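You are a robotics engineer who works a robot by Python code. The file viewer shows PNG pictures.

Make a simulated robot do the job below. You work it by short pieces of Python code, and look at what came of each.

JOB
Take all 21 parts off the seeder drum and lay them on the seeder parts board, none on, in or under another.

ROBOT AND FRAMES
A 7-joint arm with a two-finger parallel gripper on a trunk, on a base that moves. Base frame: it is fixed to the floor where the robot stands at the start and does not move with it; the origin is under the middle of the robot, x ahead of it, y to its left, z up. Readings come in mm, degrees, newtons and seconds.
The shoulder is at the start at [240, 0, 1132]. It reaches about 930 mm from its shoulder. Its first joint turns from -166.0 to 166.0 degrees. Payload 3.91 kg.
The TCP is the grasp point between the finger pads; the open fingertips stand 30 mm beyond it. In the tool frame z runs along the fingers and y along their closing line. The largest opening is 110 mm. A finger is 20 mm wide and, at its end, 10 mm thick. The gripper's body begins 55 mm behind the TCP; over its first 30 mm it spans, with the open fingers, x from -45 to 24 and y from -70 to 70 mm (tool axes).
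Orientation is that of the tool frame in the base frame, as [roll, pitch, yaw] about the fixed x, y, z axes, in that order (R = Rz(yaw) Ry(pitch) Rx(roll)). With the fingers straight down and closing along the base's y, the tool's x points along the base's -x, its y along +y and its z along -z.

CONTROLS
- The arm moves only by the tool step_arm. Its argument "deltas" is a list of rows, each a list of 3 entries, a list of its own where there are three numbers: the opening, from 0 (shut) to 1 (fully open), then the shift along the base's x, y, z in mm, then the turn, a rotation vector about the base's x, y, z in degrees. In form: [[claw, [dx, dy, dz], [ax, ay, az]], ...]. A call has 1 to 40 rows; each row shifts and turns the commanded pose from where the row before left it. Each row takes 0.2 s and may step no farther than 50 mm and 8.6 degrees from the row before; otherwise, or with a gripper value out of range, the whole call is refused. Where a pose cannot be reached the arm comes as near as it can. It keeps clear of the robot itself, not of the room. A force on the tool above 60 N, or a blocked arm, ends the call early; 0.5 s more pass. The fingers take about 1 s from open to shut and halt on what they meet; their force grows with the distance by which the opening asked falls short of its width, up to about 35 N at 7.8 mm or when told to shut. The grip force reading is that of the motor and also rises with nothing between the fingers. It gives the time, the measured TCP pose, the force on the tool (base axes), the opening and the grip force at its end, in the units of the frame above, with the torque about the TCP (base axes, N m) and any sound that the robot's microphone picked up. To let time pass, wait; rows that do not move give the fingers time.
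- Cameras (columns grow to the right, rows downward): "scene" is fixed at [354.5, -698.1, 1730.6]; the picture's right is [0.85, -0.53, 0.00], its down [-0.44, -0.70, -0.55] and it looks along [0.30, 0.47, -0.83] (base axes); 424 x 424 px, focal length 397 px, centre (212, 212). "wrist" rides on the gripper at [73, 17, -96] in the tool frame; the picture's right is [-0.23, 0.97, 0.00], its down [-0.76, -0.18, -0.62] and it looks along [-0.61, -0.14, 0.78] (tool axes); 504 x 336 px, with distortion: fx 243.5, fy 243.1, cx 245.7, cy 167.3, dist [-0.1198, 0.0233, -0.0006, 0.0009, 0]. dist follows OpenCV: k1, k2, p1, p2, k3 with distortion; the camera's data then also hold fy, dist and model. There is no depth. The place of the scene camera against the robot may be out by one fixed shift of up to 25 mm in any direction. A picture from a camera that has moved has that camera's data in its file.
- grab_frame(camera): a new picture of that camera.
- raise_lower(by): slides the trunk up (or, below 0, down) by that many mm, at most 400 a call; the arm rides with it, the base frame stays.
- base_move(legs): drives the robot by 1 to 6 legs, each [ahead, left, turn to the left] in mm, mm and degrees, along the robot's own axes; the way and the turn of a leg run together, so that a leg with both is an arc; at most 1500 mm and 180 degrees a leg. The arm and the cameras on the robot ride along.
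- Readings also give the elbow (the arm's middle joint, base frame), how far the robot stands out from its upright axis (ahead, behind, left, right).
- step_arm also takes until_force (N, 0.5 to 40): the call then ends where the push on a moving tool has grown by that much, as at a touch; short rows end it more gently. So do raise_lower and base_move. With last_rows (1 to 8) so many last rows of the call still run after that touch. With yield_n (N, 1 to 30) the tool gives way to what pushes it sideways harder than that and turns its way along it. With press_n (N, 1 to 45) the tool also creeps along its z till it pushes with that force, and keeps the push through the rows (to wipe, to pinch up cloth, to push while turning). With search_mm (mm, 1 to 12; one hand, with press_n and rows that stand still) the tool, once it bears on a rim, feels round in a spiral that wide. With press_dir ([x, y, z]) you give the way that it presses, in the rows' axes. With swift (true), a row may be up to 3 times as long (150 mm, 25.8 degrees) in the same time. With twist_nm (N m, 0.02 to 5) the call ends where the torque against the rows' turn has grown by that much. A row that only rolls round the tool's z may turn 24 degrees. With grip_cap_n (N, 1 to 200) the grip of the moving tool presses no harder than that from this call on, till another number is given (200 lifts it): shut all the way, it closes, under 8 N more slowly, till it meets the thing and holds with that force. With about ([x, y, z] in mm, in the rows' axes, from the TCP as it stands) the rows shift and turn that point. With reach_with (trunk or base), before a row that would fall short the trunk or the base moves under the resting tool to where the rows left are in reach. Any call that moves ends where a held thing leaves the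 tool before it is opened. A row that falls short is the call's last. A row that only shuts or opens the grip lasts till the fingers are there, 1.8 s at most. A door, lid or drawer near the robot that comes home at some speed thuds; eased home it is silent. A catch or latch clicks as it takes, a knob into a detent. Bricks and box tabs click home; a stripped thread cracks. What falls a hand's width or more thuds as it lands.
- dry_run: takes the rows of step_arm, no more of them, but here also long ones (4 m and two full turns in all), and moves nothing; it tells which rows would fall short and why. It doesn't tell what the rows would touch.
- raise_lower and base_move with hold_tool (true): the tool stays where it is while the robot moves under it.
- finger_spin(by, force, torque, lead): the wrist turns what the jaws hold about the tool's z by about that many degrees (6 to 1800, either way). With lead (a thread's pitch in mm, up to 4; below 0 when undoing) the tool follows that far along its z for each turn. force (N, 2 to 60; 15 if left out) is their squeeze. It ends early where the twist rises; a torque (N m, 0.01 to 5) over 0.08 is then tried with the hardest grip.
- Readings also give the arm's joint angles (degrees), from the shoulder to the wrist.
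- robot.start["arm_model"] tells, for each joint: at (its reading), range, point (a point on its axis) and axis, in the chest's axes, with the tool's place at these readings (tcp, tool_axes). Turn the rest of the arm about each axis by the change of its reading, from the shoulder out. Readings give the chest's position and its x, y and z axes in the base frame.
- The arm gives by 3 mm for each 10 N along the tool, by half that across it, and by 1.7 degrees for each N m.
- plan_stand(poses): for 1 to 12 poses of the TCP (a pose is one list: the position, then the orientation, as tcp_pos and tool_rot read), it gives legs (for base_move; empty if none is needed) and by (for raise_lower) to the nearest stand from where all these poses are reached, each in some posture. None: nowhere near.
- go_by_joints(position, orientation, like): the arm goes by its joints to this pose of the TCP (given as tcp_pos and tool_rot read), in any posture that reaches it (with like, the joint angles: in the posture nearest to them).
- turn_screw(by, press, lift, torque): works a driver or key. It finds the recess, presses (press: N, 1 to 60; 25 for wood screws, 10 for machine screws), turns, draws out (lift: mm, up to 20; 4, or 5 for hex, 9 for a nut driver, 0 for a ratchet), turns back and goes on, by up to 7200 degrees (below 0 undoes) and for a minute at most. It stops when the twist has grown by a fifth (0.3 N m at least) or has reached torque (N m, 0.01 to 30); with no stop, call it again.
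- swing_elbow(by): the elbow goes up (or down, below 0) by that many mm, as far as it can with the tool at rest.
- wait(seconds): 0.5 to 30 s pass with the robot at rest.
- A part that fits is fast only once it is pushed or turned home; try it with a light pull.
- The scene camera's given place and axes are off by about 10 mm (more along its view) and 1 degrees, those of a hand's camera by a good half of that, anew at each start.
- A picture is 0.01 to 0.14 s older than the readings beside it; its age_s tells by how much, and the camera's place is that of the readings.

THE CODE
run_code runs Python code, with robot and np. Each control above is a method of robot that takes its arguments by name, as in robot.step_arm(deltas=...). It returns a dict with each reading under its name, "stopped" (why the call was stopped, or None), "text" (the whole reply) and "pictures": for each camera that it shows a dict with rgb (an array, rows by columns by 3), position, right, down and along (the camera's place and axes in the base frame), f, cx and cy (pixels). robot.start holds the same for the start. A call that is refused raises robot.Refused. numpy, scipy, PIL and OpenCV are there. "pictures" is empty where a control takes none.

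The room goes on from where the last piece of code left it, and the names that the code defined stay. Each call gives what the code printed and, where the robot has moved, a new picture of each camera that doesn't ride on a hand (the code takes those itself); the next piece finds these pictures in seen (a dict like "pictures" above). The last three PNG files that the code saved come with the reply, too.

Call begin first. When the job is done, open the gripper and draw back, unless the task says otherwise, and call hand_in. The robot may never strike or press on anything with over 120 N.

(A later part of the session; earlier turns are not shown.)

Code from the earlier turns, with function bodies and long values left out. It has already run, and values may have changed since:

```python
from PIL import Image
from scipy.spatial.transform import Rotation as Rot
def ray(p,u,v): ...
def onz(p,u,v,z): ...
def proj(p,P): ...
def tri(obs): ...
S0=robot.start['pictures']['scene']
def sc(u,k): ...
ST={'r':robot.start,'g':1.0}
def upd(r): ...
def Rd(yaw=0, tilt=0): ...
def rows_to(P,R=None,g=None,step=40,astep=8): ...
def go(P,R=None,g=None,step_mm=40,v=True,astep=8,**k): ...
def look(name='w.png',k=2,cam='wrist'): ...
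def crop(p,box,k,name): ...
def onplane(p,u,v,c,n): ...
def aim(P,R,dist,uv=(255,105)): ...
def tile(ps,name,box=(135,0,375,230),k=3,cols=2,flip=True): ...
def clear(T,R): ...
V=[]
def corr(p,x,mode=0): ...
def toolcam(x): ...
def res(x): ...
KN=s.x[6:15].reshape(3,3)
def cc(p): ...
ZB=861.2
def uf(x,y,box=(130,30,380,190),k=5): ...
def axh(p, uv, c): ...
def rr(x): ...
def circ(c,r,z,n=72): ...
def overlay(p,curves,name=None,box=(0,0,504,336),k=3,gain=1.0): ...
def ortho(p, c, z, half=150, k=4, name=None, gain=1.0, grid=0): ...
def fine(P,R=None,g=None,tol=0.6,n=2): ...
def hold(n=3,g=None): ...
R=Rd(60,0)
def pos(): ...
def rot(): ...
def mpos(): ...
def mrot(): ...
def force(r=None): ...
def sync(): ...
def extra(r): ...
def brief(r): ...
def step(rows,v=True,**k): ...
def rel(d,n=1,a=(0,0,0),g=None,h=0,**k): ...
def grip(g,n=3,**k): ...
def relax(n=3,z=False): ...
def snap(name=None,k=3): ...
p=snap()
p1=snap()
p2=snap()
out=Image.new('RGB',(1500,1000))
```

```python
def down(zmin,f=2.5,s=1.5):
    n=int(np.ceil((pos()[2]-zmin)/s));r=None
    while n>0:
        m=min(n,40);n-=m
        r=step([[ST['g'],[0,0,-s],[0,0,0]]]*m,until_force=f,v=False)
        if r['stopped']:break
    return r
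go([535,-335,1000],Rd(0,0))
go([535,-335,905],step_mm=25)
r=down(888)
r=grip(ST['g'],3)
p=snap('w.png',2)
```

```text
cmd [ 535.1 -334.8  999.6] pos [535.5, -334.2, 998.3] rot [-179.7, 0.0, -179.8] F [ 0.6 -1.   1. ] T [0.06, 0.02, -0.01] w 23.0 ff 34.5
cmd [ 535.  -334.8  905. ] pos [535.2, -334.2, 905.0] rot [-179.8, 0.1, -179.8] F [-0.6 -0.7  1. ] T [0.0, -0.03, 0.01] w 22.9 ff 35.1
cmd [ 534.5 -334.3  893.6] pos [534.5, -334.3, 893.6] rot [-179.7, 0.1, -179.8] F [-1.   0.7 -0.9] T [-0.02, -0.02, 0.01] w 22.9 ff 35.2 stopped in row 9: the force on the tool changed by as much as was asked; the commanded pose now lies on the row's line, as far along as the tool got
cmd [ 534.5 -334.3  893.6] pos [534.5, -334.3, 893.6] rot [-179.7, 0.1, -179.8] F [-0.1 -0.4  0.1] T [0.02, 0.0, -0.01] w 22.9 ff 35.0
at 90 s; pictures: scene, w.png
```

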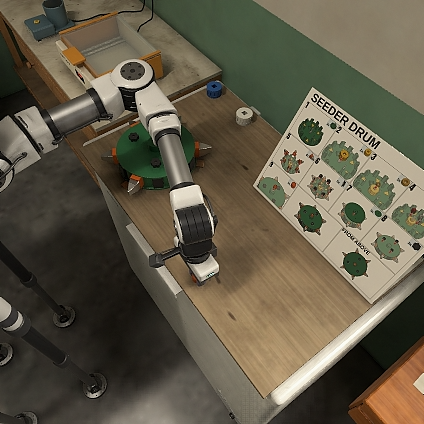

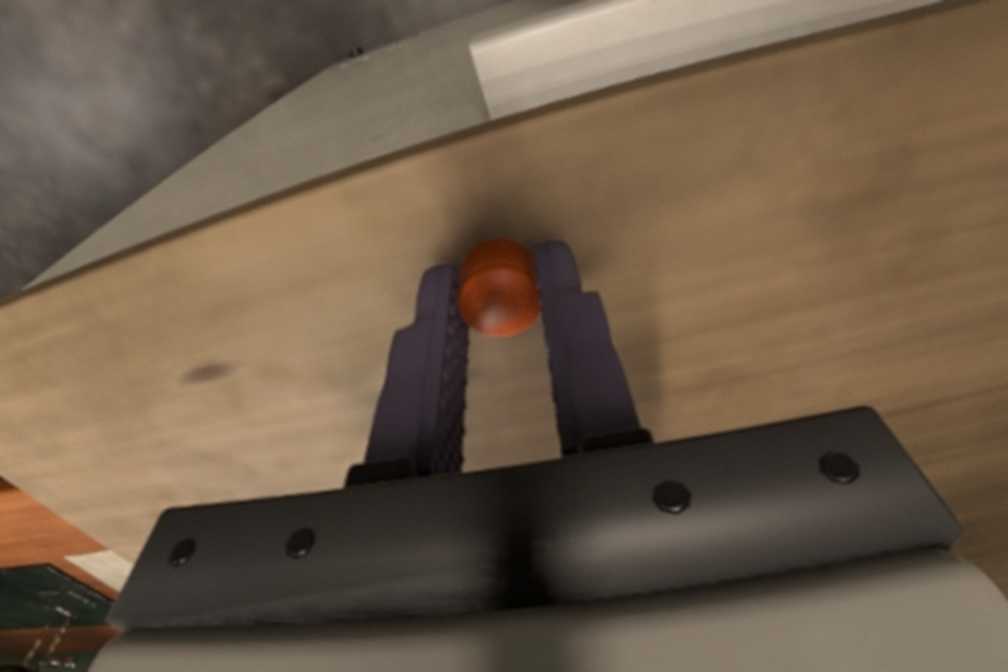

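```python
grip(40/110,3)
rel([0,0,40],n=4)
go([535,-335,1010],v=False)
p=snap('w.png',2)
k=KN[1]
go([k[0],k[1],1010],Rd(90,0),g=38/110)
go([k[0],k[1],968],step_mm=20)
p=snap();print(ST['r']['joint angles'])
overlay(cc(p),[circ(k,14,932),circ(k,14,922),[np.r_[k]]],'a.png',box=(150,40,350,200),k=5,gain=1.5)
```

```text
cmd [ 534.5 -334.3  893.6] pos [534.5, -334.3, 893.6] rot [-179.7, 0.1, -179.8] F [0.1 0.1 0. ] T [-0.03, 0.0, -0.01] w 39.8 ff 0.1
cmd [ 534.8 -334.3  933.7] pos [535.8, -334.4, 933.9] rot [-179.7, 0.1, -179.8] F [ 0.7 -1.1  0.1] T [-0.01, -0.01, 0.04] w 39.8 ff 0.1
cmd [ 605.9  -13.2 1009.9] pos [606.1, -11.9, 1009.7] rot [179.8, -0.3, -90.2] F [-0.2 -0.3  0.1] T [-0.01, -0.02, 0.01] w 37.7 ff 0.0
cmd [606.3 -13.7 967.8] pos [607.6, -14.1, 967.0] rot [179.7, -0.3, -90.3] F [ 0.8 -0.1 -0.8] T [0.02, -0.02, 0.03] w 37.7 ff 0.0
[-63.7, 103.2, 88.6, 129.7, 78.7, 82.5, 24.8]
at 98 s; pictures: scene, w.png, a.png
```

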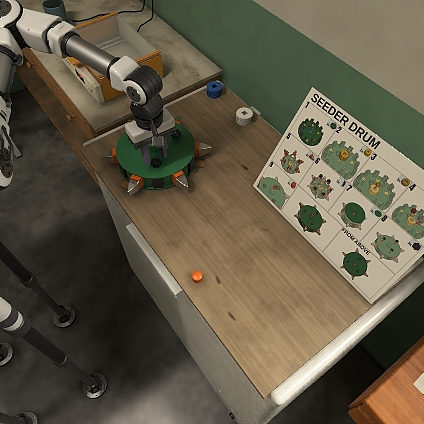

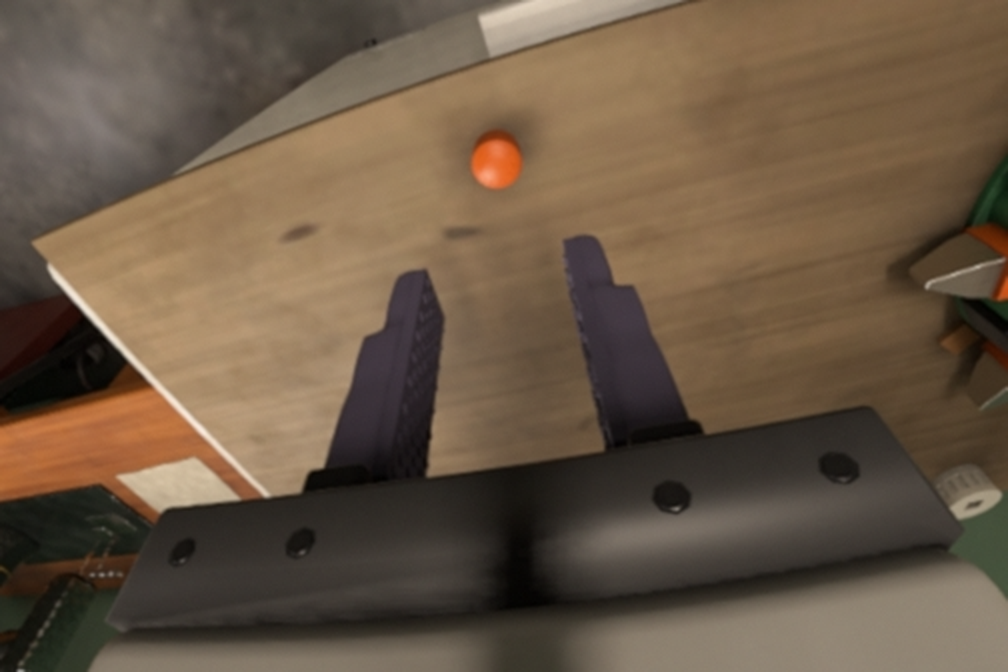

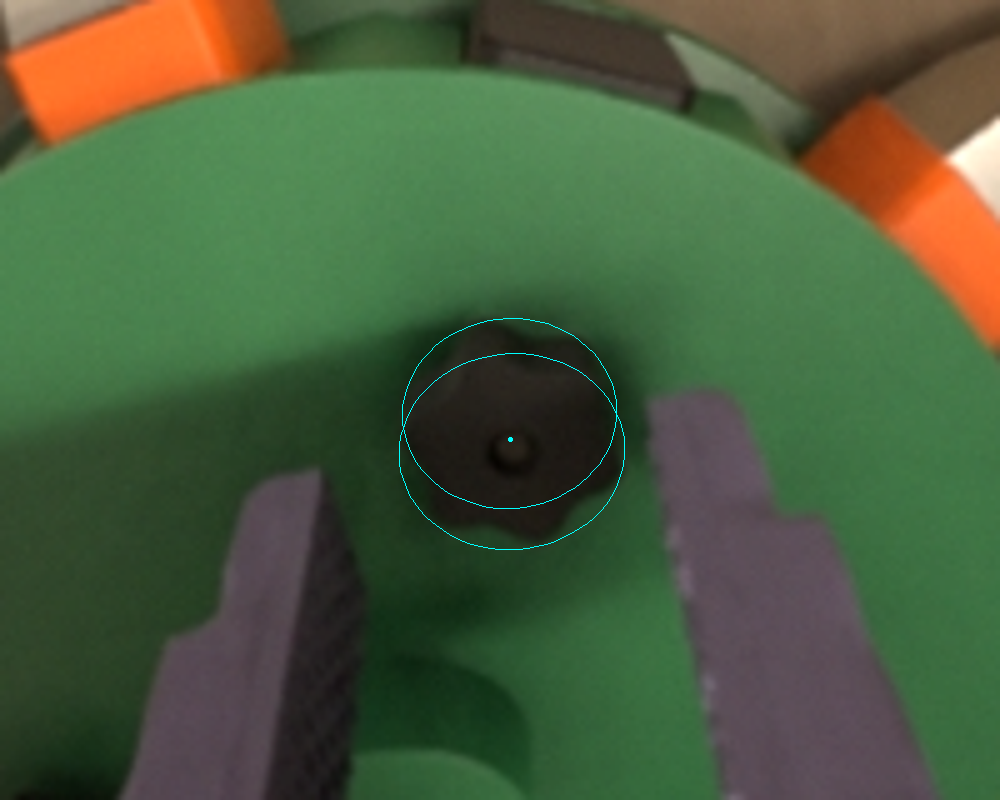

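```python
r=down(940)
ZC=pos()[2]-30;print('cover top',ZC)
go([k[0],k[1],ZC+33.5],Rd(90,0))
def roll(a,g=None,dz=0,st=20,**kw):
    n=int(np.ceil(abs(a)/st));return rel([0,0,dz],n=n,a=(0,0,a),g=g,**kw)
for i in range(3):
    grip(0,3,v=False);grip(0,4);relax()
    grip(36/110,3,v=False)
    if i<2: roll(-60)
print(ST['r']['joint angles'])
```

```text
cmd [607.6 -14.1 943.4] pos [607.6, -14.1, 943.4] rot [179.8, -0.3, -90.3] F [0.4 0.7 0.4] T [-0.01, -0.02, 0.0] w 37.7 ff 0.0 stopped in row 19: the force on the tool changed by as much as was asked; the commanded pose now lies on the row's line, as far along as the tool got
cover top 913.4
cmd [605.4 -13.5 946.7] pos [604.0, -13.3, 946.2] rot [-179.8, 0.2, -89.8] F [ 0.4  0.1 -0.1] T [0.01, -0.01, 0.02] w 37.7 ff 0.1
cmd [604.6 -13.5 946.5] pos [603.7, -13.4, 946.2] rot [-179.9, 0.2, -89.8] F [-1.5  0.1 -0.1] T [0.02, 0.04, 0.0] w 27.5 ff 35.1
cmd [604.3 -13.4 946.4] pos [603.7, -13.4, 946.2] rot [-179.9, 0.2, -89.8] F [-1.8 -0.1  0.2] T [-0.02, 0.09, 0.0] w 27.5 ff 34.8
cmd [604.  -13.4 946.4] pos [603.8, -13.4, 946.2] rot [-179.9, 0.2, -89.8] F [-1.9 -0.2 -0.4] T [-0.05, 0.06, -0.02] w 27.5 ff 34.7
cmd [603.7 -13.4 946.3] pos [603.8, -13.4, 946.2] rot [-179.9, 0.2, -89.8] F [-1.3  0.   0. ] T [0.0, 0.06, 0.01] w 27.5 ff 34.7
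cmd [603.9 -13.4 946.4] pos [604.3, -13.1, 946.6] rot [-179.9, 0.2, -150.0] F [-0.5 -1.4 -0.1] T [-0.04, -0.03, 0.02] w 36.2 ff 0.1
cmd [604.1 -13.4 946.6] pos [604.6, -13.7, 947.2] rot [-179.8, 0.3, -150.1] F [ 1.5 -3.5 -0. ] T [-0.02, -0.06, 0.02] w 27.7 ff 35.0
cmd [604.3 -13.8 946.7] pos [604.6, -13.7, 947.2] rot [-179.8, 0.3, -150.1] F [-0.2 -0.4 -0.2] T [-0.07, -0.05, -0.07] w 27.7 ff 34.5
cmd [604.5 -13.8 947. ] pos [604.8, -13.8, 947.3] rot [180.0, 0.1, 149.9] F [ 1.  -0.6 -0.3] T [0.0, -0.04, 0.02] w 36.2 ff 0.1
cmd [604.6 -14.1 946.8] pos [604.8, -14.8, 946.5] rot [-179.8, 0.0, 149.7] F [-1.3 -2.5  0.1] T [-0.03, 0.0, 0.04] w 27.7 ff 34.9
cmd [604.4 -14.4 946.8] pos [604.8, -14.7, 946.5] rot [-179.8, 0.0, 149.7] F [-1.3 -2.3  0. ] T [-0.07, 0.02, -0.02] w 27.7 ff 35.3
cmd [604.3 -14.7 946.8] pos [604.8, -14.7, 946.5] rot [-179.8, 0.0, 149.7] F [-1.5 -2.3 -0. ] T [-0.03, 0.04, 0.02] w 27.7 ff 34.9
cmd [604.3 -14.9 946.8] pos [604.8, -14.7, 946.5] rot [-179.9, 0.0, 149.7] F [ 2.1 -1.3 -0.2] T [-0.03, 0.03, 0.0] w 27.7 ff 35.0
[-63.4, 96.7, 89.1, 130.7, 84.2, 86.2, 143.0]
at 122 s; pictures: scene
```

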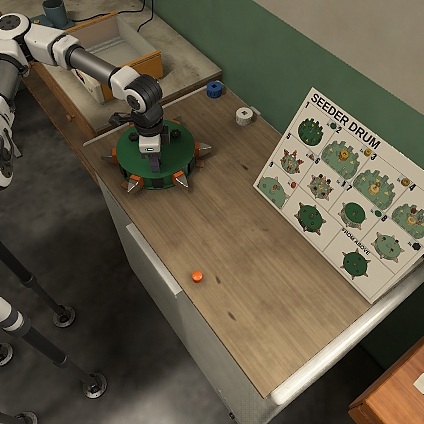

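```python
grip(0,3,v=False);grip(0,4)
for i in range(6):
    r=roll(10,st=5,h=2)
    if abs(r['ft_torque'][2])>1.0:break
p=snap('w.png',2)
```

```text
cmd [603.4 -14.9 946.6] pos [602.8, -14.9, 946.5] rot [-179.9, 0.0, 149.7] F [ 0.  -0.3  0.2] T [-0.03, -0.02, 0.05] w 27.8 ff 34.7
cmd [603.3 -14.9 946.6] pos [602.8, -15.0, 946.5] rot [-179.8, 0.1, 159.8] F [-1.   0.4 -0.1] T [0.0, 0.0, -0.05] w 27.8 ff 34.8
cmd [603.3 -14.9 946.6] pos [602.8, -15.0, 946.5] rot [-179.9, 0.0, 169.8] F [-2.3  2.2  0.6] T [-0.05, -0.01, -0.07] w 27.8 ff 35.0
cmd [603.1 -15.  946.6] pos [602.7, -15.1, 946.5] rot [-180.0, 0.1, 180.0] F [-0.8  1.2  1. ] T [-0.21, 0.1, -0.05] w 27.8 ff 35.1
cmd [603.  -15.  946.5] pos [602.7, -15.2, 946.5] rot [-179.8, 0.1, -169.9] F [-0.6  0.8 -0.2] T [0.0, 0.01, -0.01] w 27.8 ff 34.7
cmd [602.9 -15.1 946.6] pos [602.7, -15.2, 946.6] rot [-179.9, 0.2, -159.8] F [0.3 0.5 0.3] T [-0.01, 0.0, 0.0] w 27.8 ff 34.6
cmd [602.9 -15.1 946.6] pos [602.8, -15.3, 946.6] rot [-180.0, 0.1, -150.1] F [ 0.4 -0.  -0.2] T [-0.01, 0.02, 0.01] w 27.8 ff 35.2
at 130 s; pictures: scene, w.png
```

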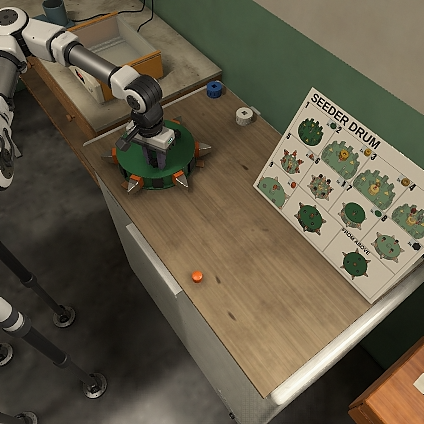

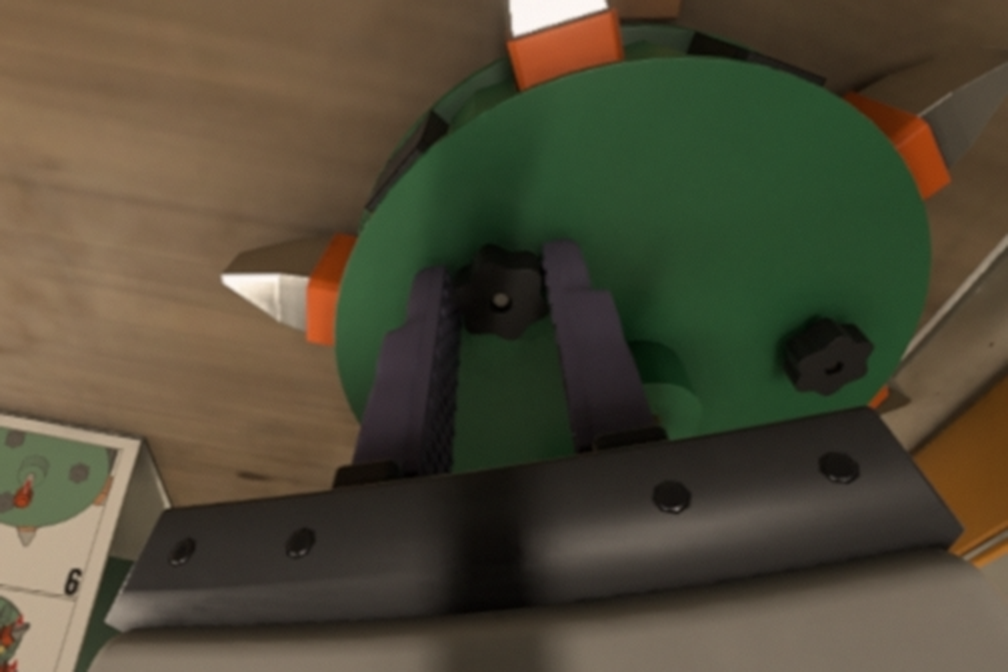

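```python
for i in range(4):
    r=roll(60,st=15,dz=0.2,h=3)
    if np.linalg.norm(force())>12: break
print(ST['r']['joint angles'])
r=rel([0,0,1.5],h=4)
r=rel([0,0,-1.5],h=4)
p=snap('w.png',2)
```

```text
cmd [603.5 -15.1 946.9] pos [605.3, -15.2, 947.3] rot [-179.9, 0.0, -90.1] F [ 0.2 -0.1  0.2] T [0.02, 0.01, 0.05] w 27.8 ff 34.8
cmd [603.5 -15.1 947.1] pos [605.6, -15.0, 947.5] rot [-179.8, 0.1, -30.0] F [ 2.6 -1.  -2.2] T [0.02, 0.02, 0.02] w 27.8 ff 35.1
cmd [603.5 -15.1 947.3] pos [605.7, -14.7, 947.7] rot [-179.8, 0.0, 30.1] F [-1.1  0.1 -2.5] T [0.01, -0.02, 0.01] w 27.8 ff 35.3
cmd [603.6 -15.  947.8] pos [603.7, -14.5, 948.7] rot [-179.9, 0.1, 90.2] F [-0.4  0.3 -2.4] T [-0.02, -0.04, 0.05] w 27.8 ff 35.1
[-62.9, 109.2, 94.6, 130.5, 77.8, 74.2, -155.2]
cmd [603.6 -15.  949.3] pos [603.7, -14.5, 948.7] rot [-179.9, 0.0, 90.1] F [-0.7  0.1 -5.5] T [0.01, 0.01, 0.01] w 27.8 ff 34.7
cmd [603.6 -15.  947.8] pos [603.7, -14.5, 948.7] rot [-179.9, 0.0, 90.1] F [-0.8 -0.3 -2.5] T [0.0, -0.02, 0.0] w 27.8 ff 35.1
at 139 s; pictures: scene, w.png
```

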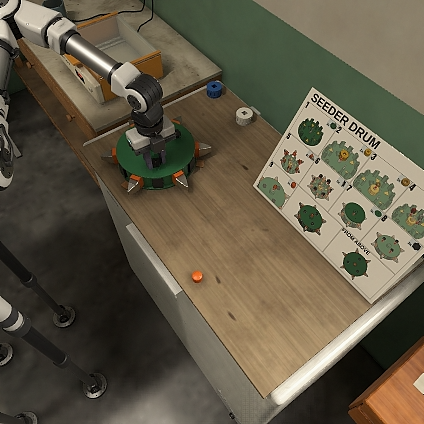

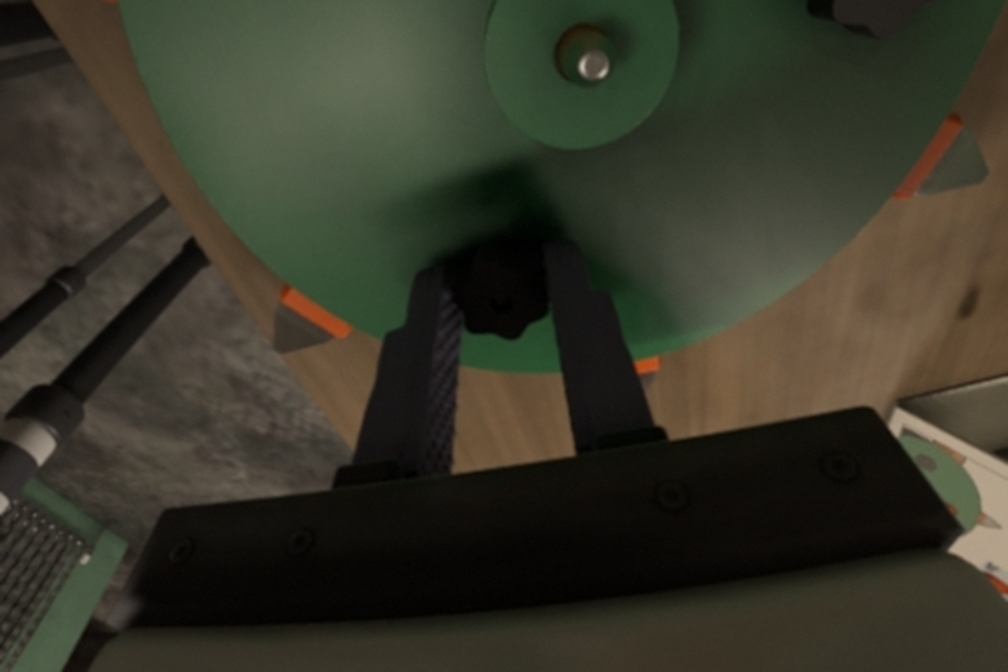

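```python
import io,contextlib
def raw(rows,**k):
    r=upd(robot.step_arm(deltas=rows,**k)); ST['g']=rows[-1][0]
    if r.get('stopped'): sync();brief(r)
    else:
        for g,d,a in rows: ST['cmd']=ST['cmd']+d;ST['cR']=Rot.from_rotvec(a,degrees=True)*ST['cR']
        if extra(r): brief(r)
    return r
def rr_(d,n=1,a=0,g=None,h=0):
    g=ST['g'] if g is None else g
    return [[float(g),(np.array(d,float)/n).tolist(),[0,0,a/n]]]*n+hold(h,float(g))
def stroke(back=True,lead=0.8):
    if back:
        raw(hold(3,36/110))
        r=raw(rr_([0,0,0],15,-300,h=1))
        if r['stopped']: return 'stop'
    raw(hold(3,0.));r=raw(hold(3,0.));F0=force();w0=r['width']
    r=raw(rr_([0,0,lead],20,300,h=3));F1=force()
    if r['stopped']: return 'stop'
    r=raw(rr_([0,0,2.5],1,h=4));F2=force()
    print('z',pos()[2].round(1),mpos(),'w',w0,r['width'],'F',F0,F1,F2,'j7',r['joint angles'][6])
    if F2[2]>-2: return 'free'
    r=raw(rr_([0,0,-2.5],1,h=2))
    return 'on'
for i in range(4):
    s=stroke()
    if s!='on':break
print(s)
p=snap('w.png',2)
```

```text
z 951.1 [604.1 -14.5 951.2] w 27.6 27.6 F [-0.09  0.04 -0.07] [ 0.29 -0.15  3.19] [ 0.18 -0.13 -2.54] j7 -155.3
z 951.9 [604.  -12.8 951.1] w 27.3 27.3 F [ 0.13 -0.15 -0.1 ] [0.08 0.99 3.03] [-0.27  0.58 -4.91] j7 -155.1
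z 952.7 [604.4 -15.4 950.1] w 27.8 27.8 F [-0.34 -0.91  0.06] [0.4  0.22 2.65] [-0.03 -0.1  -3.08] j7 -155.5
z 953.5 [604.6 -14.7 951.8] w 27.6 27.6 F [-0.49 -0.16 -0.19] [ 0.03 -0.08  2.66] [0.1  0.2  0.12] j7 -155.5
free
at 191 s; pictures: scene, w.png
```

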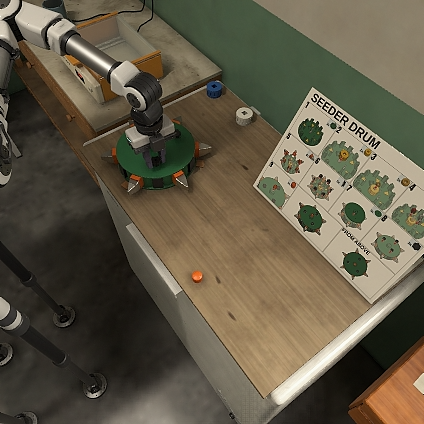

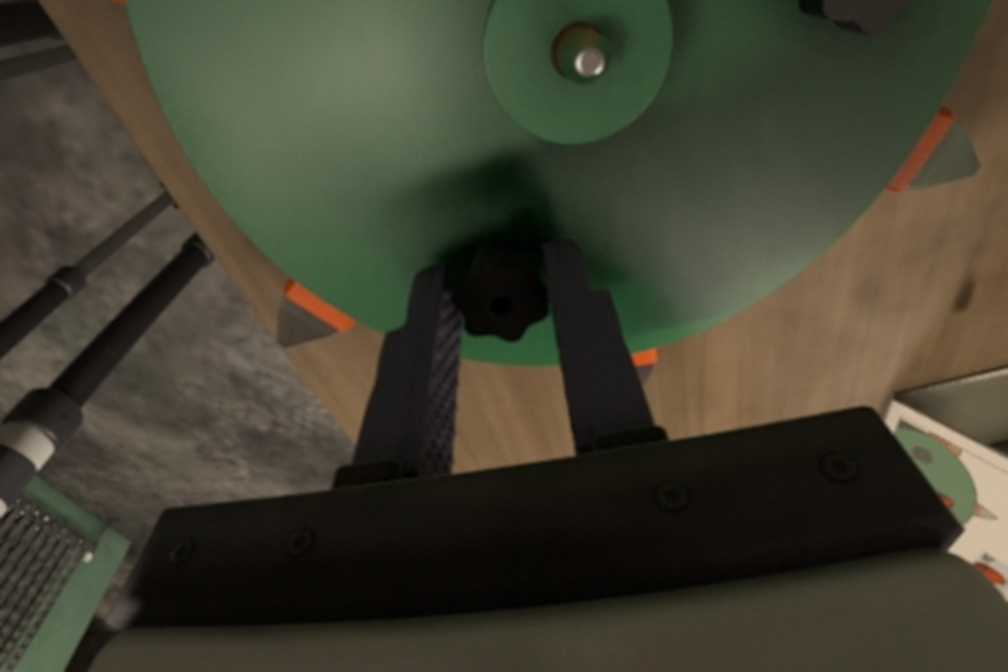

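```python
r=rel([0,0,24],n=12,until_force=5)
if not r['stopped']:
    rel([0,0,45],n=3)
    roll(-180)
p=snap('w.png',2)
```

```text
cmd [603.5 -14.9 977. ] pos [603.3, -14.8, 975.3] rot [-179.9, 0.4, 89.8] F [ 0.1 -0.1  0. ] T [0.02, -0.02, 0.02] w 27.6 ff 35.0
cmd [ 603.5  -15.  1021.6] pos [603.7, -15.2, 1020.4] rot [-179.9, 0.4, 89.8] F [0.  0.3 0.2] T [-0.02, -0.02, 0.05] w 27.6 ff 35.2
cmd [ 604.   -15.  1021.5] pos [605.2, -14.8, 1021.2] rot [179.9, 0.0, -89.8] F [-0.7  0.  -0.2] T [0.03, -0.02, 0.0] w 27.6 ff 34.9
at 198 s; pictures: scene, w.png
```

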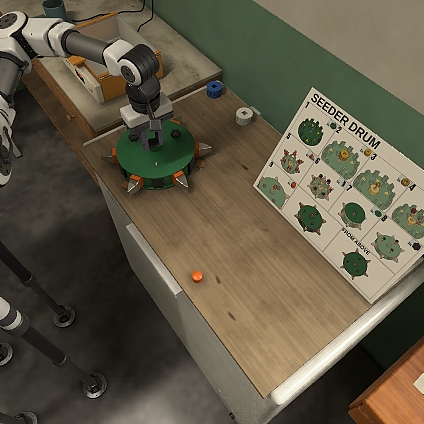

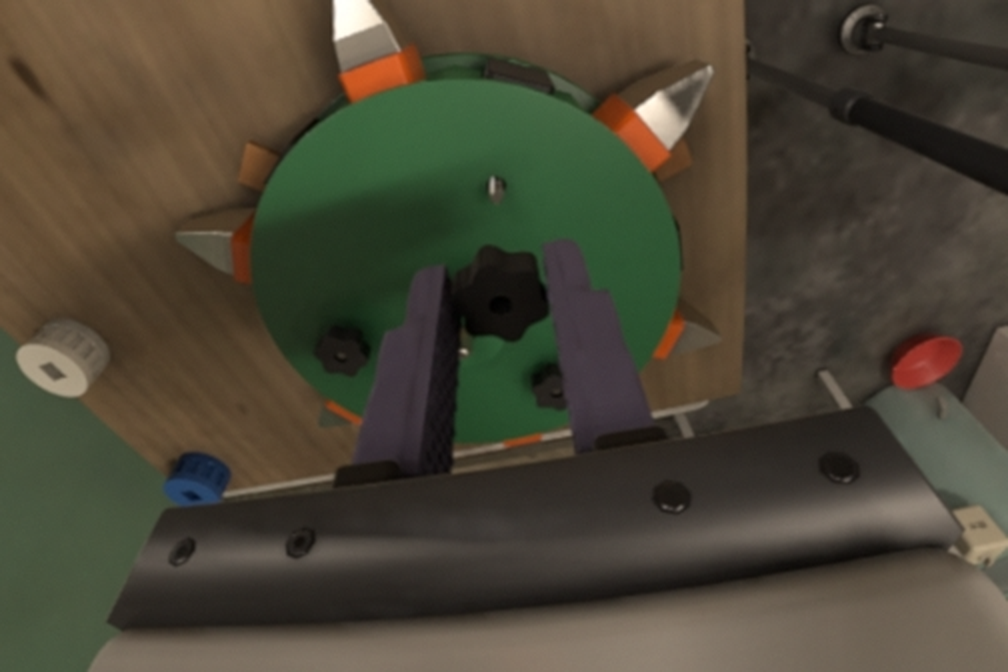

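```python
def place(xy,R,zc,gopen,zs=1010,f=2.5,margin=10,up=True):
    if pos()[2]<zs-3: go([pos()[0],pos()[1],zs],v=False)
    r=go([xy[0],xy[1],max(zs,0)],R,v=False)
    if r['stopped']: raise RuntimeError('stopped')
    r=go([xy[0],xy[1],zc+margin],R,step_mm=25,v=False)
    if r['stopped']: raise RuntimeError('stopped')
    raw(hold(2))
    r=down(zc-6,f)
    if not r['stopped'] : raise RuntimeError('no contact')
    if pos()[2]>zc+5: raise RuntimeError('early stop')
    r=step(hold(3))
    if gopen is None: return
    grip(gopen/110,3,v=False);grip(gopen/110,2,v=False)
    if up:
        rel([0,0,45],n=5,v=False);go([xy[0],xy[1],zs],v=False)
place((531,-283),Rd(90,0),894,38)
p=snap('w.png',2)
```

```text
cmd [ 531.5 -282.2  894.2] pos [531.5, -282.2, 894.2] rot [180.0, 0.2, -89.8] F [ 0.  -0.4 -0.1] T [0.06, 0.01, -0.02] w 27.6 ff 34.6 stopped in row 8: the force on the tool changed by as much as was asked; the commanded pose now lies on the row's line, as far along as the tool got
cmd [ 531.5 -282.2  894.2] pos [531.5, -282.2, 894.2] rot [180.0, 0.2, -89.8] F [ 0.  -0.2 -0.1] T [0.03, -0.01, -0.03] w 27.6 ff 35.0
at 209 s; pictures: scene, w.png
```

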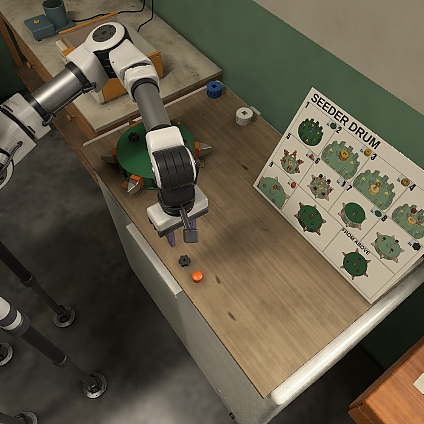

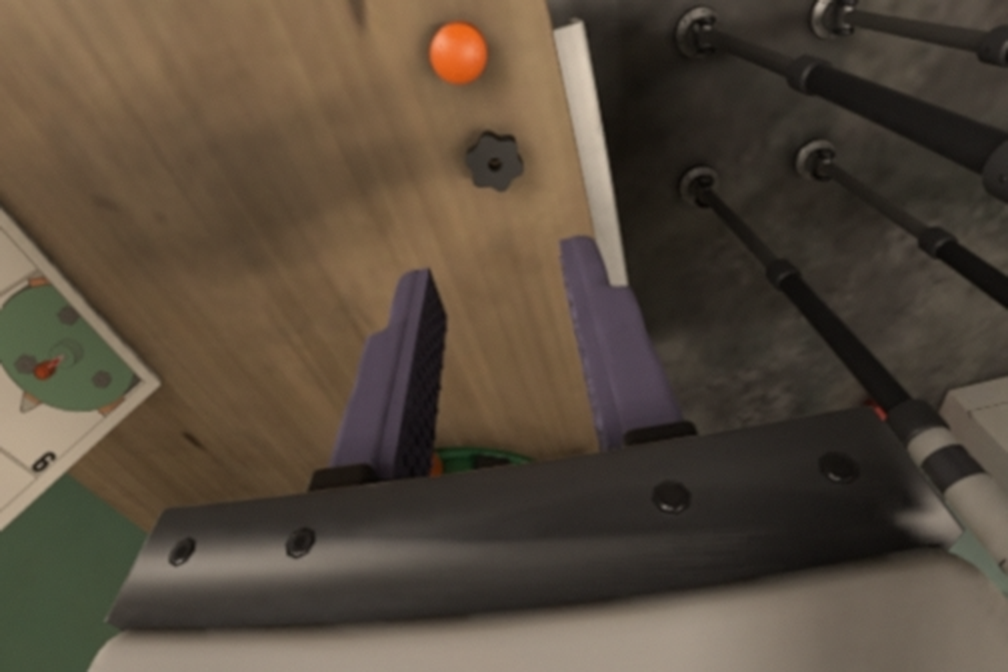

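```python
def centre_knob(k):
    go([k[0],k[1],1010],Rd(90,0),g=38/110,v=False)
    go([k[0],k[1],968],step_mm=20,v=False)
    p=snap()
    overlay(cc(p),[circ(k,14,932),circ(k,14,922),[np.r_[k]]],'a.png',box=(150,40,350,200),k=4,gain=1.5)
    r=go([k[0],k[1],947],Rd(90,0),step_mm=3,until_force=4)
    if r['stopped']: raise RuntimeError('stop')
    for i in range(3):
        raw(hold(3,0.));r=raw(hold(4,0.));F=force();print(F,r['width'],mpos())
        if np.linalg.norm(F[:2])>1: raw(rr_([F[0]*.2,F[1]*.2,0],h=3));print(' ->',force())
        raw(hold(3,36/110))
        if i<2: raw(rr_([0,0,0],3,-60,h=1))
    print(pos(),ST['r']['joint angles'])
centre_knob(KN[2]+[-.5,-.3,0])
```

```text
cmd [701.6  50.8 946.6] pos [701.2, 50.2, 945.6] rot [179.9, 0.0, -90.4] F [-0.2 -1.2  0.2] T [0.01, -0.02, -0.02] w 37.6 ff 0.0
[ 0.8  -0.03 -0.06] 27.5 [701.3  50.2 945.6]
[-0.34  0.57  0.1 ] 27.7 [701.1  50.3 946. ]
[-0.26  0.09  0.01] 27.7 [701.2  50.6 946. ]
[701.64  50.81 946.65] [-61.8, 91.2, 87.5, 111.1, 87.9, 91.8, 160.9]
at 227 s; pictures: scene, a.png
```

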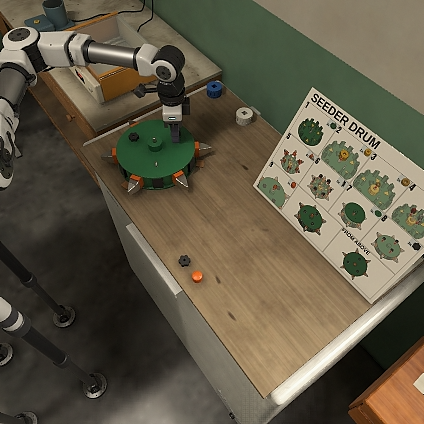

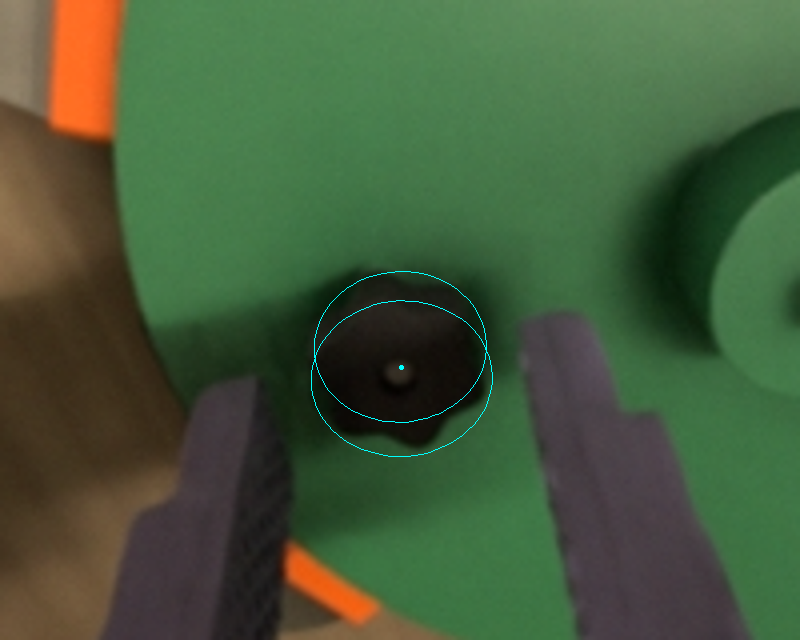

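```python
def unscrew():
    for i in range(8):
        s=stroke(back=i>0,lead=1.0)
        if s!='on':break
    print(s)
    if s=='free':
        r=rel([0,0,24],n=12,until_force=5)
        if not r['stopped']:
            rel([0,0,45],n=3);roll(-180)
    return s
unscrew()
p=snap('w.png',2)
```

```text
z 950.1 [702.1  50.2 946.5] w 27.7 27.7 F [-0.28  0.34 -0.03] [-0.91 -0.26 -2.59] [-1.37 -0.03 -7.9 ] j7 -139.0
z 951.1 [702.4  50.8 949.1] w 27.7 27.7 F [-0.52 -0.41  0.26] [-0.84 -0.01 -1.18] [-1.32 -0.66 -9.  ] j7 -138.2
z 952.1 [702.2  50.3 950.4] w 27.6 27.6 F [0.32 0.99 0.19] [-1.4  -0.05 -3.41] [-1.7  -0.53 -8.71] j7 -138.2
z 953.1 [702.4  50.1 953.9] w 27.9 27.9 F [ 0.   -0.43  0.15] [-0.5   0.38 -2.96] [-1.13 -0.05 -8.38] j7 -138.0
z 954.1 [700.8  50.6 957.9] w 27.8 27.8 F [-0.01  0.47 -0.01] [ 0.04  0.24 -0.43] [ 0.34  0.4  -0.07] j7 -138.2
free
!! off by [ 0.46 -0.31  4.65]
cmd [702.1  50.5 982.8] pos [702.1, 50.5, 982.8] rot [180.0, -0.3, 90.0] F [ 0.1 -0.4 -1.4] T [0.01, 0.0, 0.03] w 27.8 ff 34.9
cmd [ 702.3   50.3 1027.8] pos [703.0, 49.6, 1027.9] rot [-179.9, -0.3, 90.0] F [ 0.4 -0.5 -0.6] T [0.0, -0.02, 0.03] w 27.8 ff 35.1
cmd [ 702.4   50.  1027.7] pos [702.7, 49.1, 1027.5] rot [179.9, -0.2, -90.0] F [ 0.3 -0.5  0. ] T [-0.02, 0.04, -0.02] w 27.8 ff 34.8
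at 296 s; pictures: scene, w.png
```

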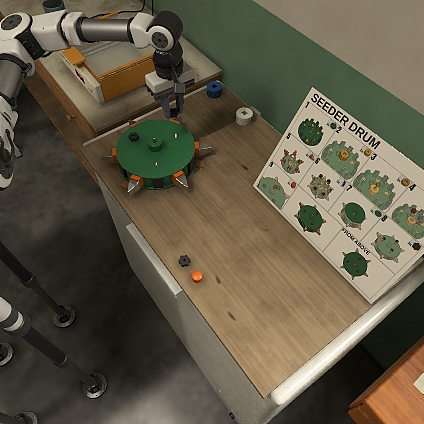

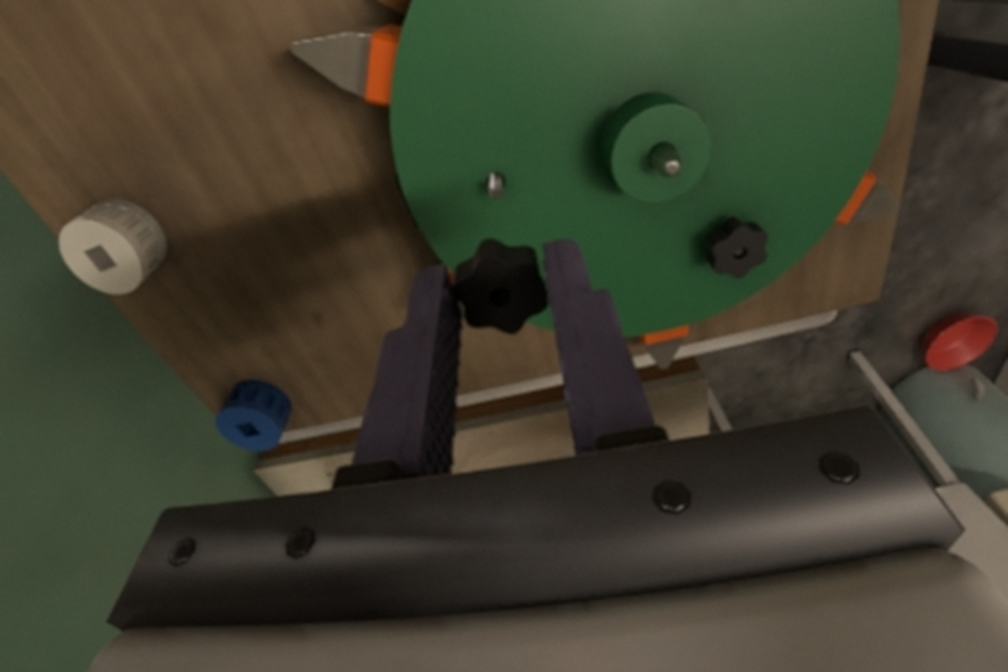

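```python
place((528,-232),Rd(90,0),897,38)
p=snap('w.png',2)
centre_knob(KN[0]+[-.7,-.3,0])
```

```text
cmd [ 527.2 -230.8  898.3] pos [527.2, -230.8, 898.3] rot [-180.0, 0.0, -89.8] F [-0.3 -0.5  0.5] T [-0.03, 0.0, 0.0] w 27.8 ff 35.2 stopped in row 7: the force on the tool changed by as much as was asked; the commanded pose now lies on the row's line, as far along as the tool got
cmd [ 527.2 -230.8  898.3] pos [527.3, -230.8, 898.3] rot [179.9, 0.0, -89.8] F [0.2 0.  0.1] T [0.0, 0.02, -0.01] w 27.8 ff 35.0
cmd [597.1 102.1 946.7] pos [597.7, 102.3, 945.7] rot [-179.9, 0.2, -89.9] F [0.3 0.  0.9] T [-0.02, -0.01, 0.01] w 37.7 ff 0.1
[-2.7  -0.66  0.02] 27.3 [597.3 101.9 945.6]
 -> [-0.48 -0.06 -0.03]
[-2.94  3.72  0.07] 27.7 [596.3 101.9 946.8]
 -> [-1.26  4.12  0.01]
[0.87 2.55 0.15] 27.8 [596.6 102.3 946.4]
 -> [ 1.12  2.21 -0.22]
[596.16 103.2  946.67] [-80.5, 88.3, 84.3, 129.4, 87.8, 95.3, 161.0]
at 327 s; pictures: scene, w.png, a.png
```

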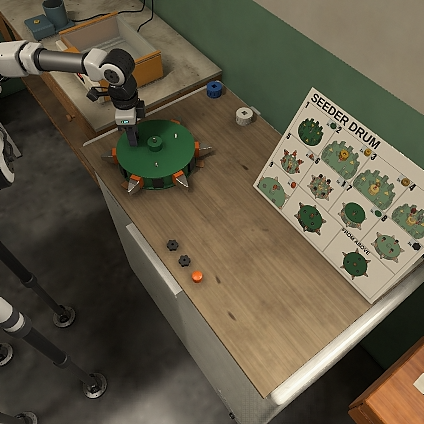

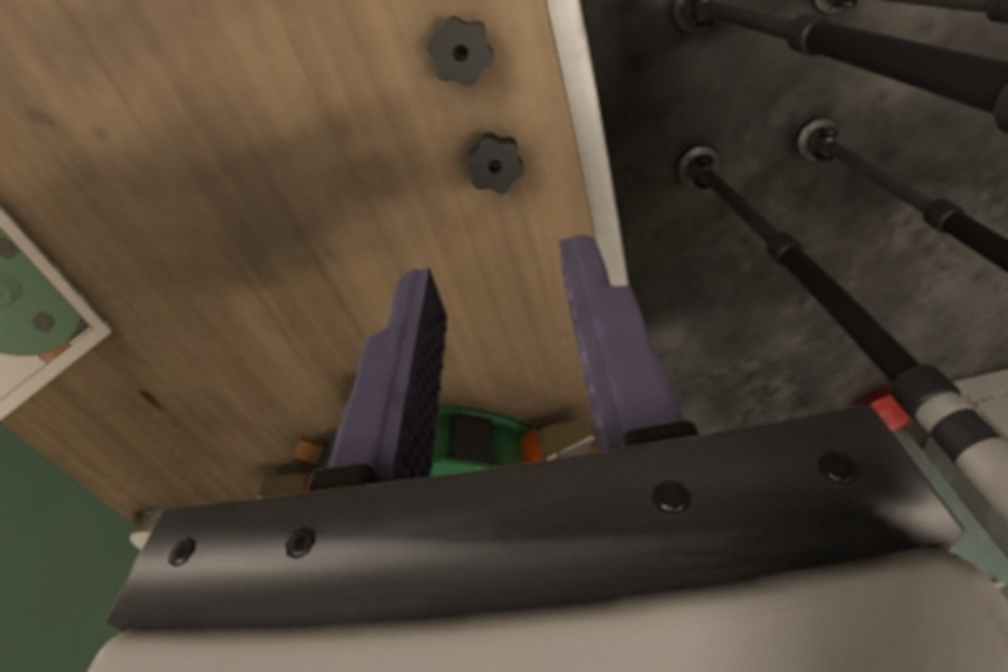

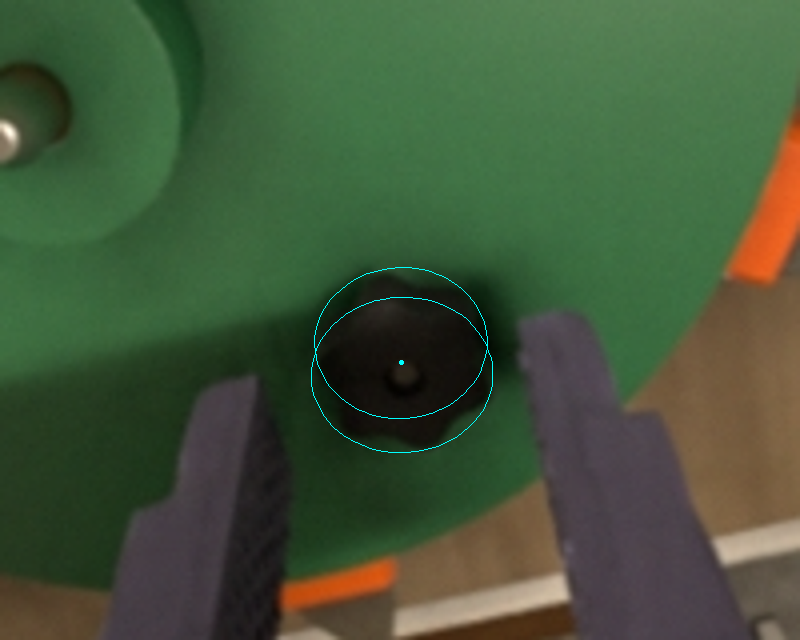

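```python
def unscrew(lead=0.7):
    for i in range(8):
        s=stroke(back=i>0,lead=lead)
        if s!='on':break
    print(s)
    if s=='free':
        r=rel([0,0,24],n=12,until_force=5)
        if not r['stopped']:
            rel([0,0,45],n=3);roll(-180)
    return s
unscrew()
p=snap('w.png',2)
```

```text
z 949.9 [597.2 102.2 947.4] w 27.8 27.8 F [0.05 0.21 0.11] [-0.78  3.81  0.08] [ 1.21  2.36 -4.79] j7 -138.5
z 950.6 [597.6 101.9 948.7] w 27.7 27.7 F [0.3  0.47 0.23] [-0.04 -0.07  0.08] [-0.39 -0.46 -5.77] j7 -136.8
z 951.3 [596.6 101.7 948.4] w 27.6 27.6 F [0.94 1.14 0.25] [ 0.82 -0.11  3.51] [-0.12 -0.07 -2.59] j7 -136.8
z 952.0 [596.3 101.8 947.1] w 27.5 27.5 F [-0.13 -0.53 -0.12] [ 0.54 -0.18  2.17] [ 0.05 -0.3  -5.5 ] j7 -135.5
z 952.7 [596.4 102.1 950.3] w 27.8 27.8 F [ 0.25 -0.1  -0.25] [-0.73  0.52  2.94] [-0.25  0.06 -0.24] j7 -135.5
free
cmd [596.2 103.  976. ] pos [596.5, 102.2, 973.9] rot [-179.8, 0.1, 89.9] F [ 0.2  0.1 -0.6] T [0.01, 0.0, -0.01] w 27.8 ff 34.9
cmd [ 596.6  102.9 1020.3] pos [597.8, 102.6, 1018.1] rot [-179.8, 0.1, 89.9] F [-0.8 -0.2  0.4] T [0.04, 0.01, 0.01] w 27.8 ff 35.6
cmd [ 596.8  102.6 1019.9] pos [597.4, 102.0, 1019.0] rot [-179.9, 0.1, -90.2] F [-0.3 -0.7 -0.8] T [0.01, 0.0, -0.02] w 27.8 ff 35.0
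at 395 s; pictures: scene, w.png
```

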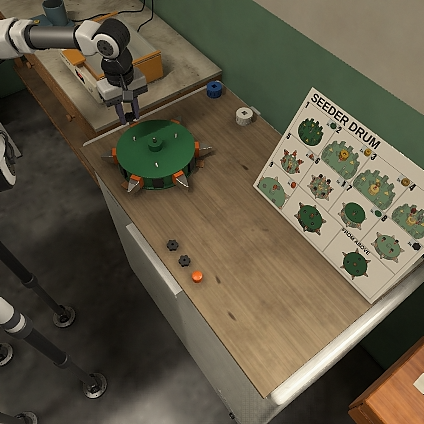

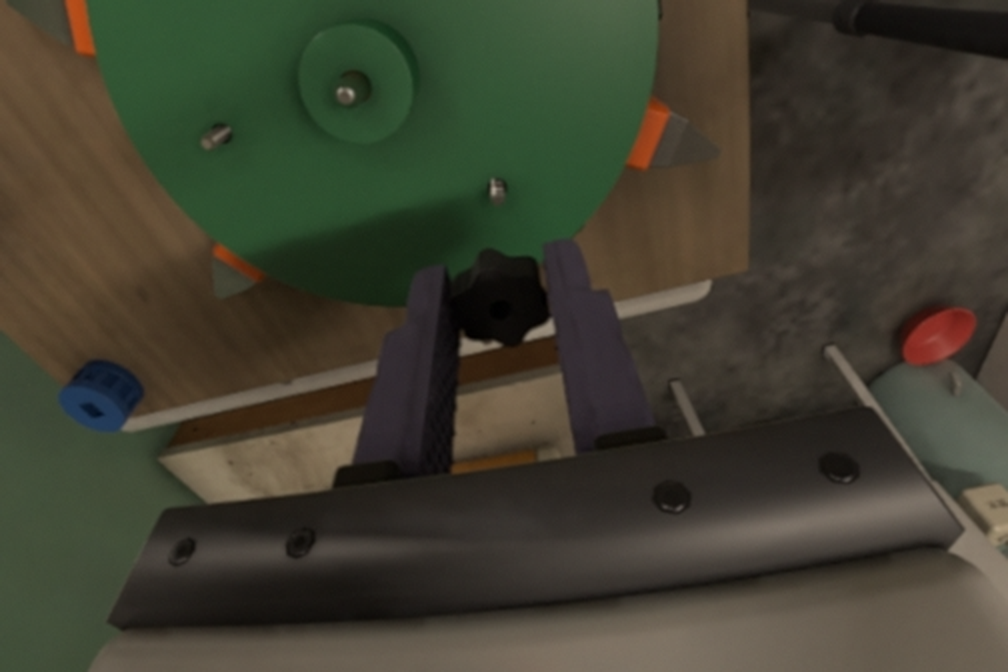

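```python
place((525,-181),Rd(90,0),892.5,38)
C=np.array([634.4,46.5,920.])
go([C[0],C[1],1010],Rd(30,0),g=56/110,v=False)
go([C[0],C[1],975],step_mm=20,v=False)
p=snap()
overlay(cc(p),[circ(C,19,936),circ(C,19,913.5),circ(C,108,913.5)],'a.png',k=2,gain=1.3)
r=go([C[0],C[1],947],step_mm=3,until_force=4)
grip(0,3,v=False);grip(0,4);relax()
p=snap('w.png',2)
```

```text
cmd [ 526.2 -182.8  893. ] pos [526.2, -182.8, 893.0] rot [180.0, 0.1, -89.9] F [0.4 0.2 1.3] T [-0.01, 0.03, 0.02] w 27.8 ff 34.5 stopped in row 9: the force on the tool changed by as much as was asked; the commanded pose now lies on the row's line, as far along as the tool got
cmd [ 526.2 -182.8  893. ] pos [526.2, -182.8, 893.0] rot [180.0, 0.1, -89.9] F [-0.2 -0.  -0.2] T [0.01, -0.02, 0.03] w 27.8 ff 35.0
cmd [634.3  46.3 946.8] pos [634.2, 45.7, 946.3] rot [179.7, -0.5, -150.0] F [ 0.3 -0.6 -0.4] T [0.03, -0.02, -0.02] w 55.6 ff 0.0
cmd [634.3  45.9 946.6] pos [634.2, 45.3, 946.4] rot [179.7, -0.5, -150.0] F [-0.2  0.1  0. ] T [-0.02, -0.02, 0.02] w 39.3 ff 34.6
at 414 s; pictures: scene, a.png, w.png
```

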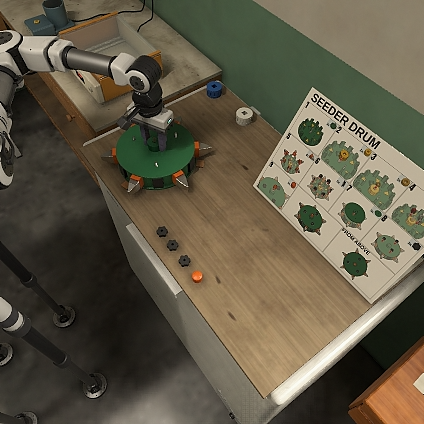

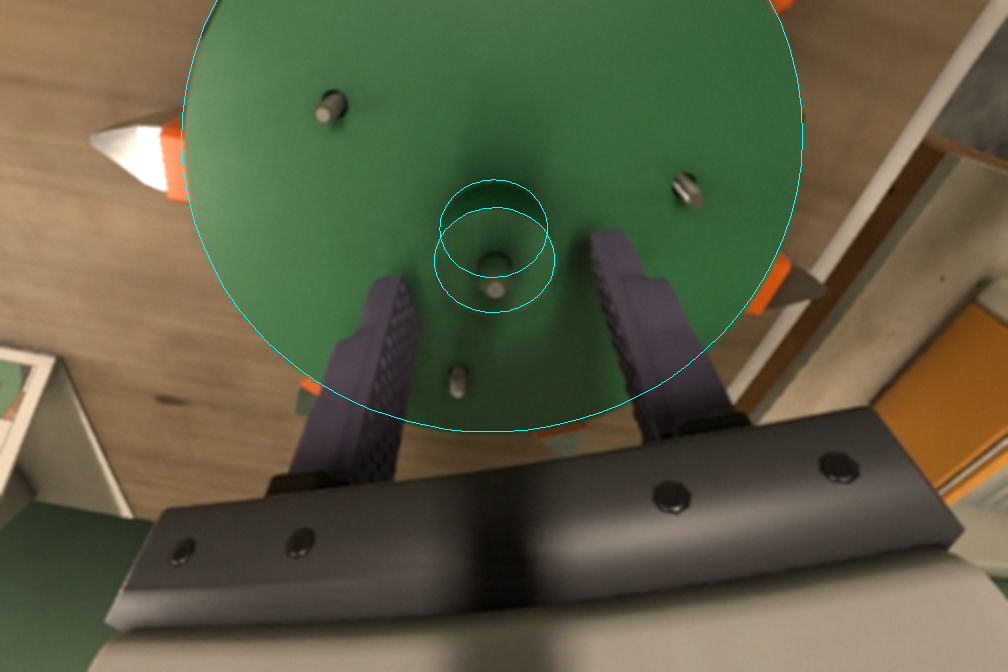

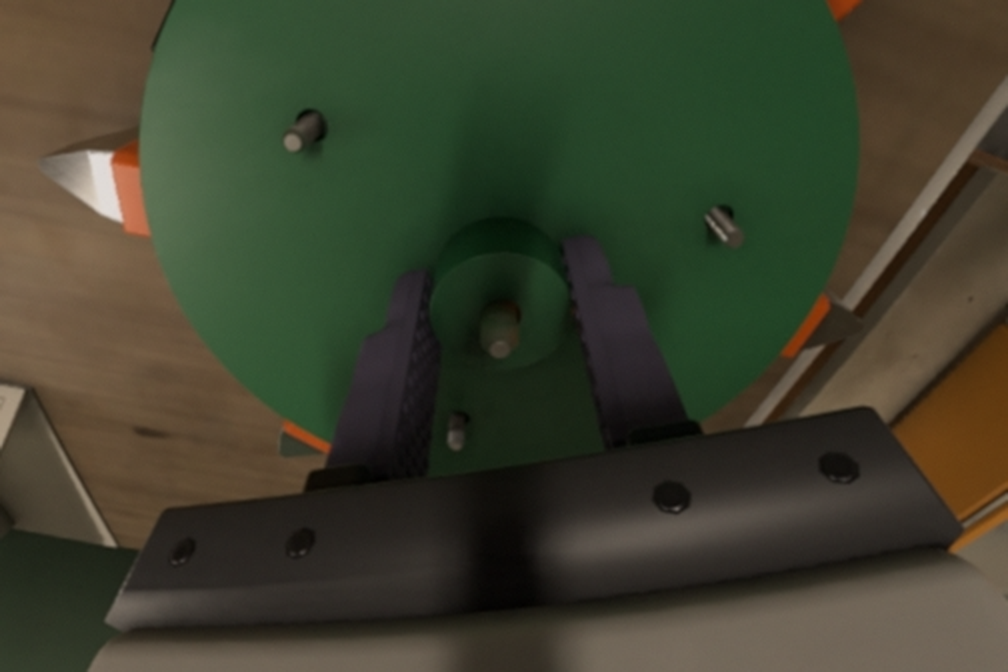

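```python
def pull(dist,fmax=10,s=2,first=4):
    done=0;i=0
    while done<dist:
        d=1.0 if i<first else s
        r=raw(rr_([0,0,d],1,h=3));done+=d;i+=1;F=force()
        if i<=first+2 or np.linalg.norm(F)>3.5 or done>=dist: print(done,mpos(),F,r['ft_torque'],r['width'])
        if r['stopped'] or np.linalg.norm(F)>fmax: return False
        if np.linalg.norm(F[:2])>1.5: raw(rr_([F[0]*.12,F[1]*.12,0],1,h=1))
    return True
ok=pull(20,12)
if ok: ok=pull(36,12,s=4,first=0)
print(ok)
p=snap('w.png',2)
```

```text
1.0 [634.3  45.3 946.6] [-0.19 -0.44 -0.12] [-0.01, -0.05, 0.05] 39.3
2.0 [634.2  45.9 947.7] [0.11 0.21 0.13] [0.0, -0.02, 0.0] 39.3
3.0 [634.9  45.7 948.3] [-0.13  0.05  0.02] [0.0, 0.0, -0.01] 39.3
4.0 [633.4  45.5 950.3] [ 0.25 -0.08 -1.95] [0.01, 0.01, 0.0] 39.3
6.0 [635.9  46.8 951.4] [-0.36 -0.01 -2.13] [0.01, -0.02, 0.0] 39.3
8.0 [634.6  47.8 953.1] [ 0.06 -0.31 -2.34] [0.02, 0.0, 0.01] 39.3
20.0 [634.9  46.9 965.9] [-0.03  0.24 -2.16] [0.0, 0.0, -0.03] 39.3
4 [634.3  46.4 970.6] [-0.2  -0.1  -2.23] [-0.02, -0.01, 0.02] 39.3
8 [635.   47.  974.3] [-0.05 -0.49 -2.46] [0.03, 0.0, -0.03] 39.3
cmd [633.7  47.1 986.8] pos [633.7, 47.1, 986.8] rot [179.7, -0.5, -150.0] F [-0.4  0.5  0.4] T [0.01, -0.01, 0.0] w 0.2 ff 23.5 stopped in row 2: the held thing left the tool; the commanded pose is now the measured one
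False
at 431 s; pictures: scene, w.png
```

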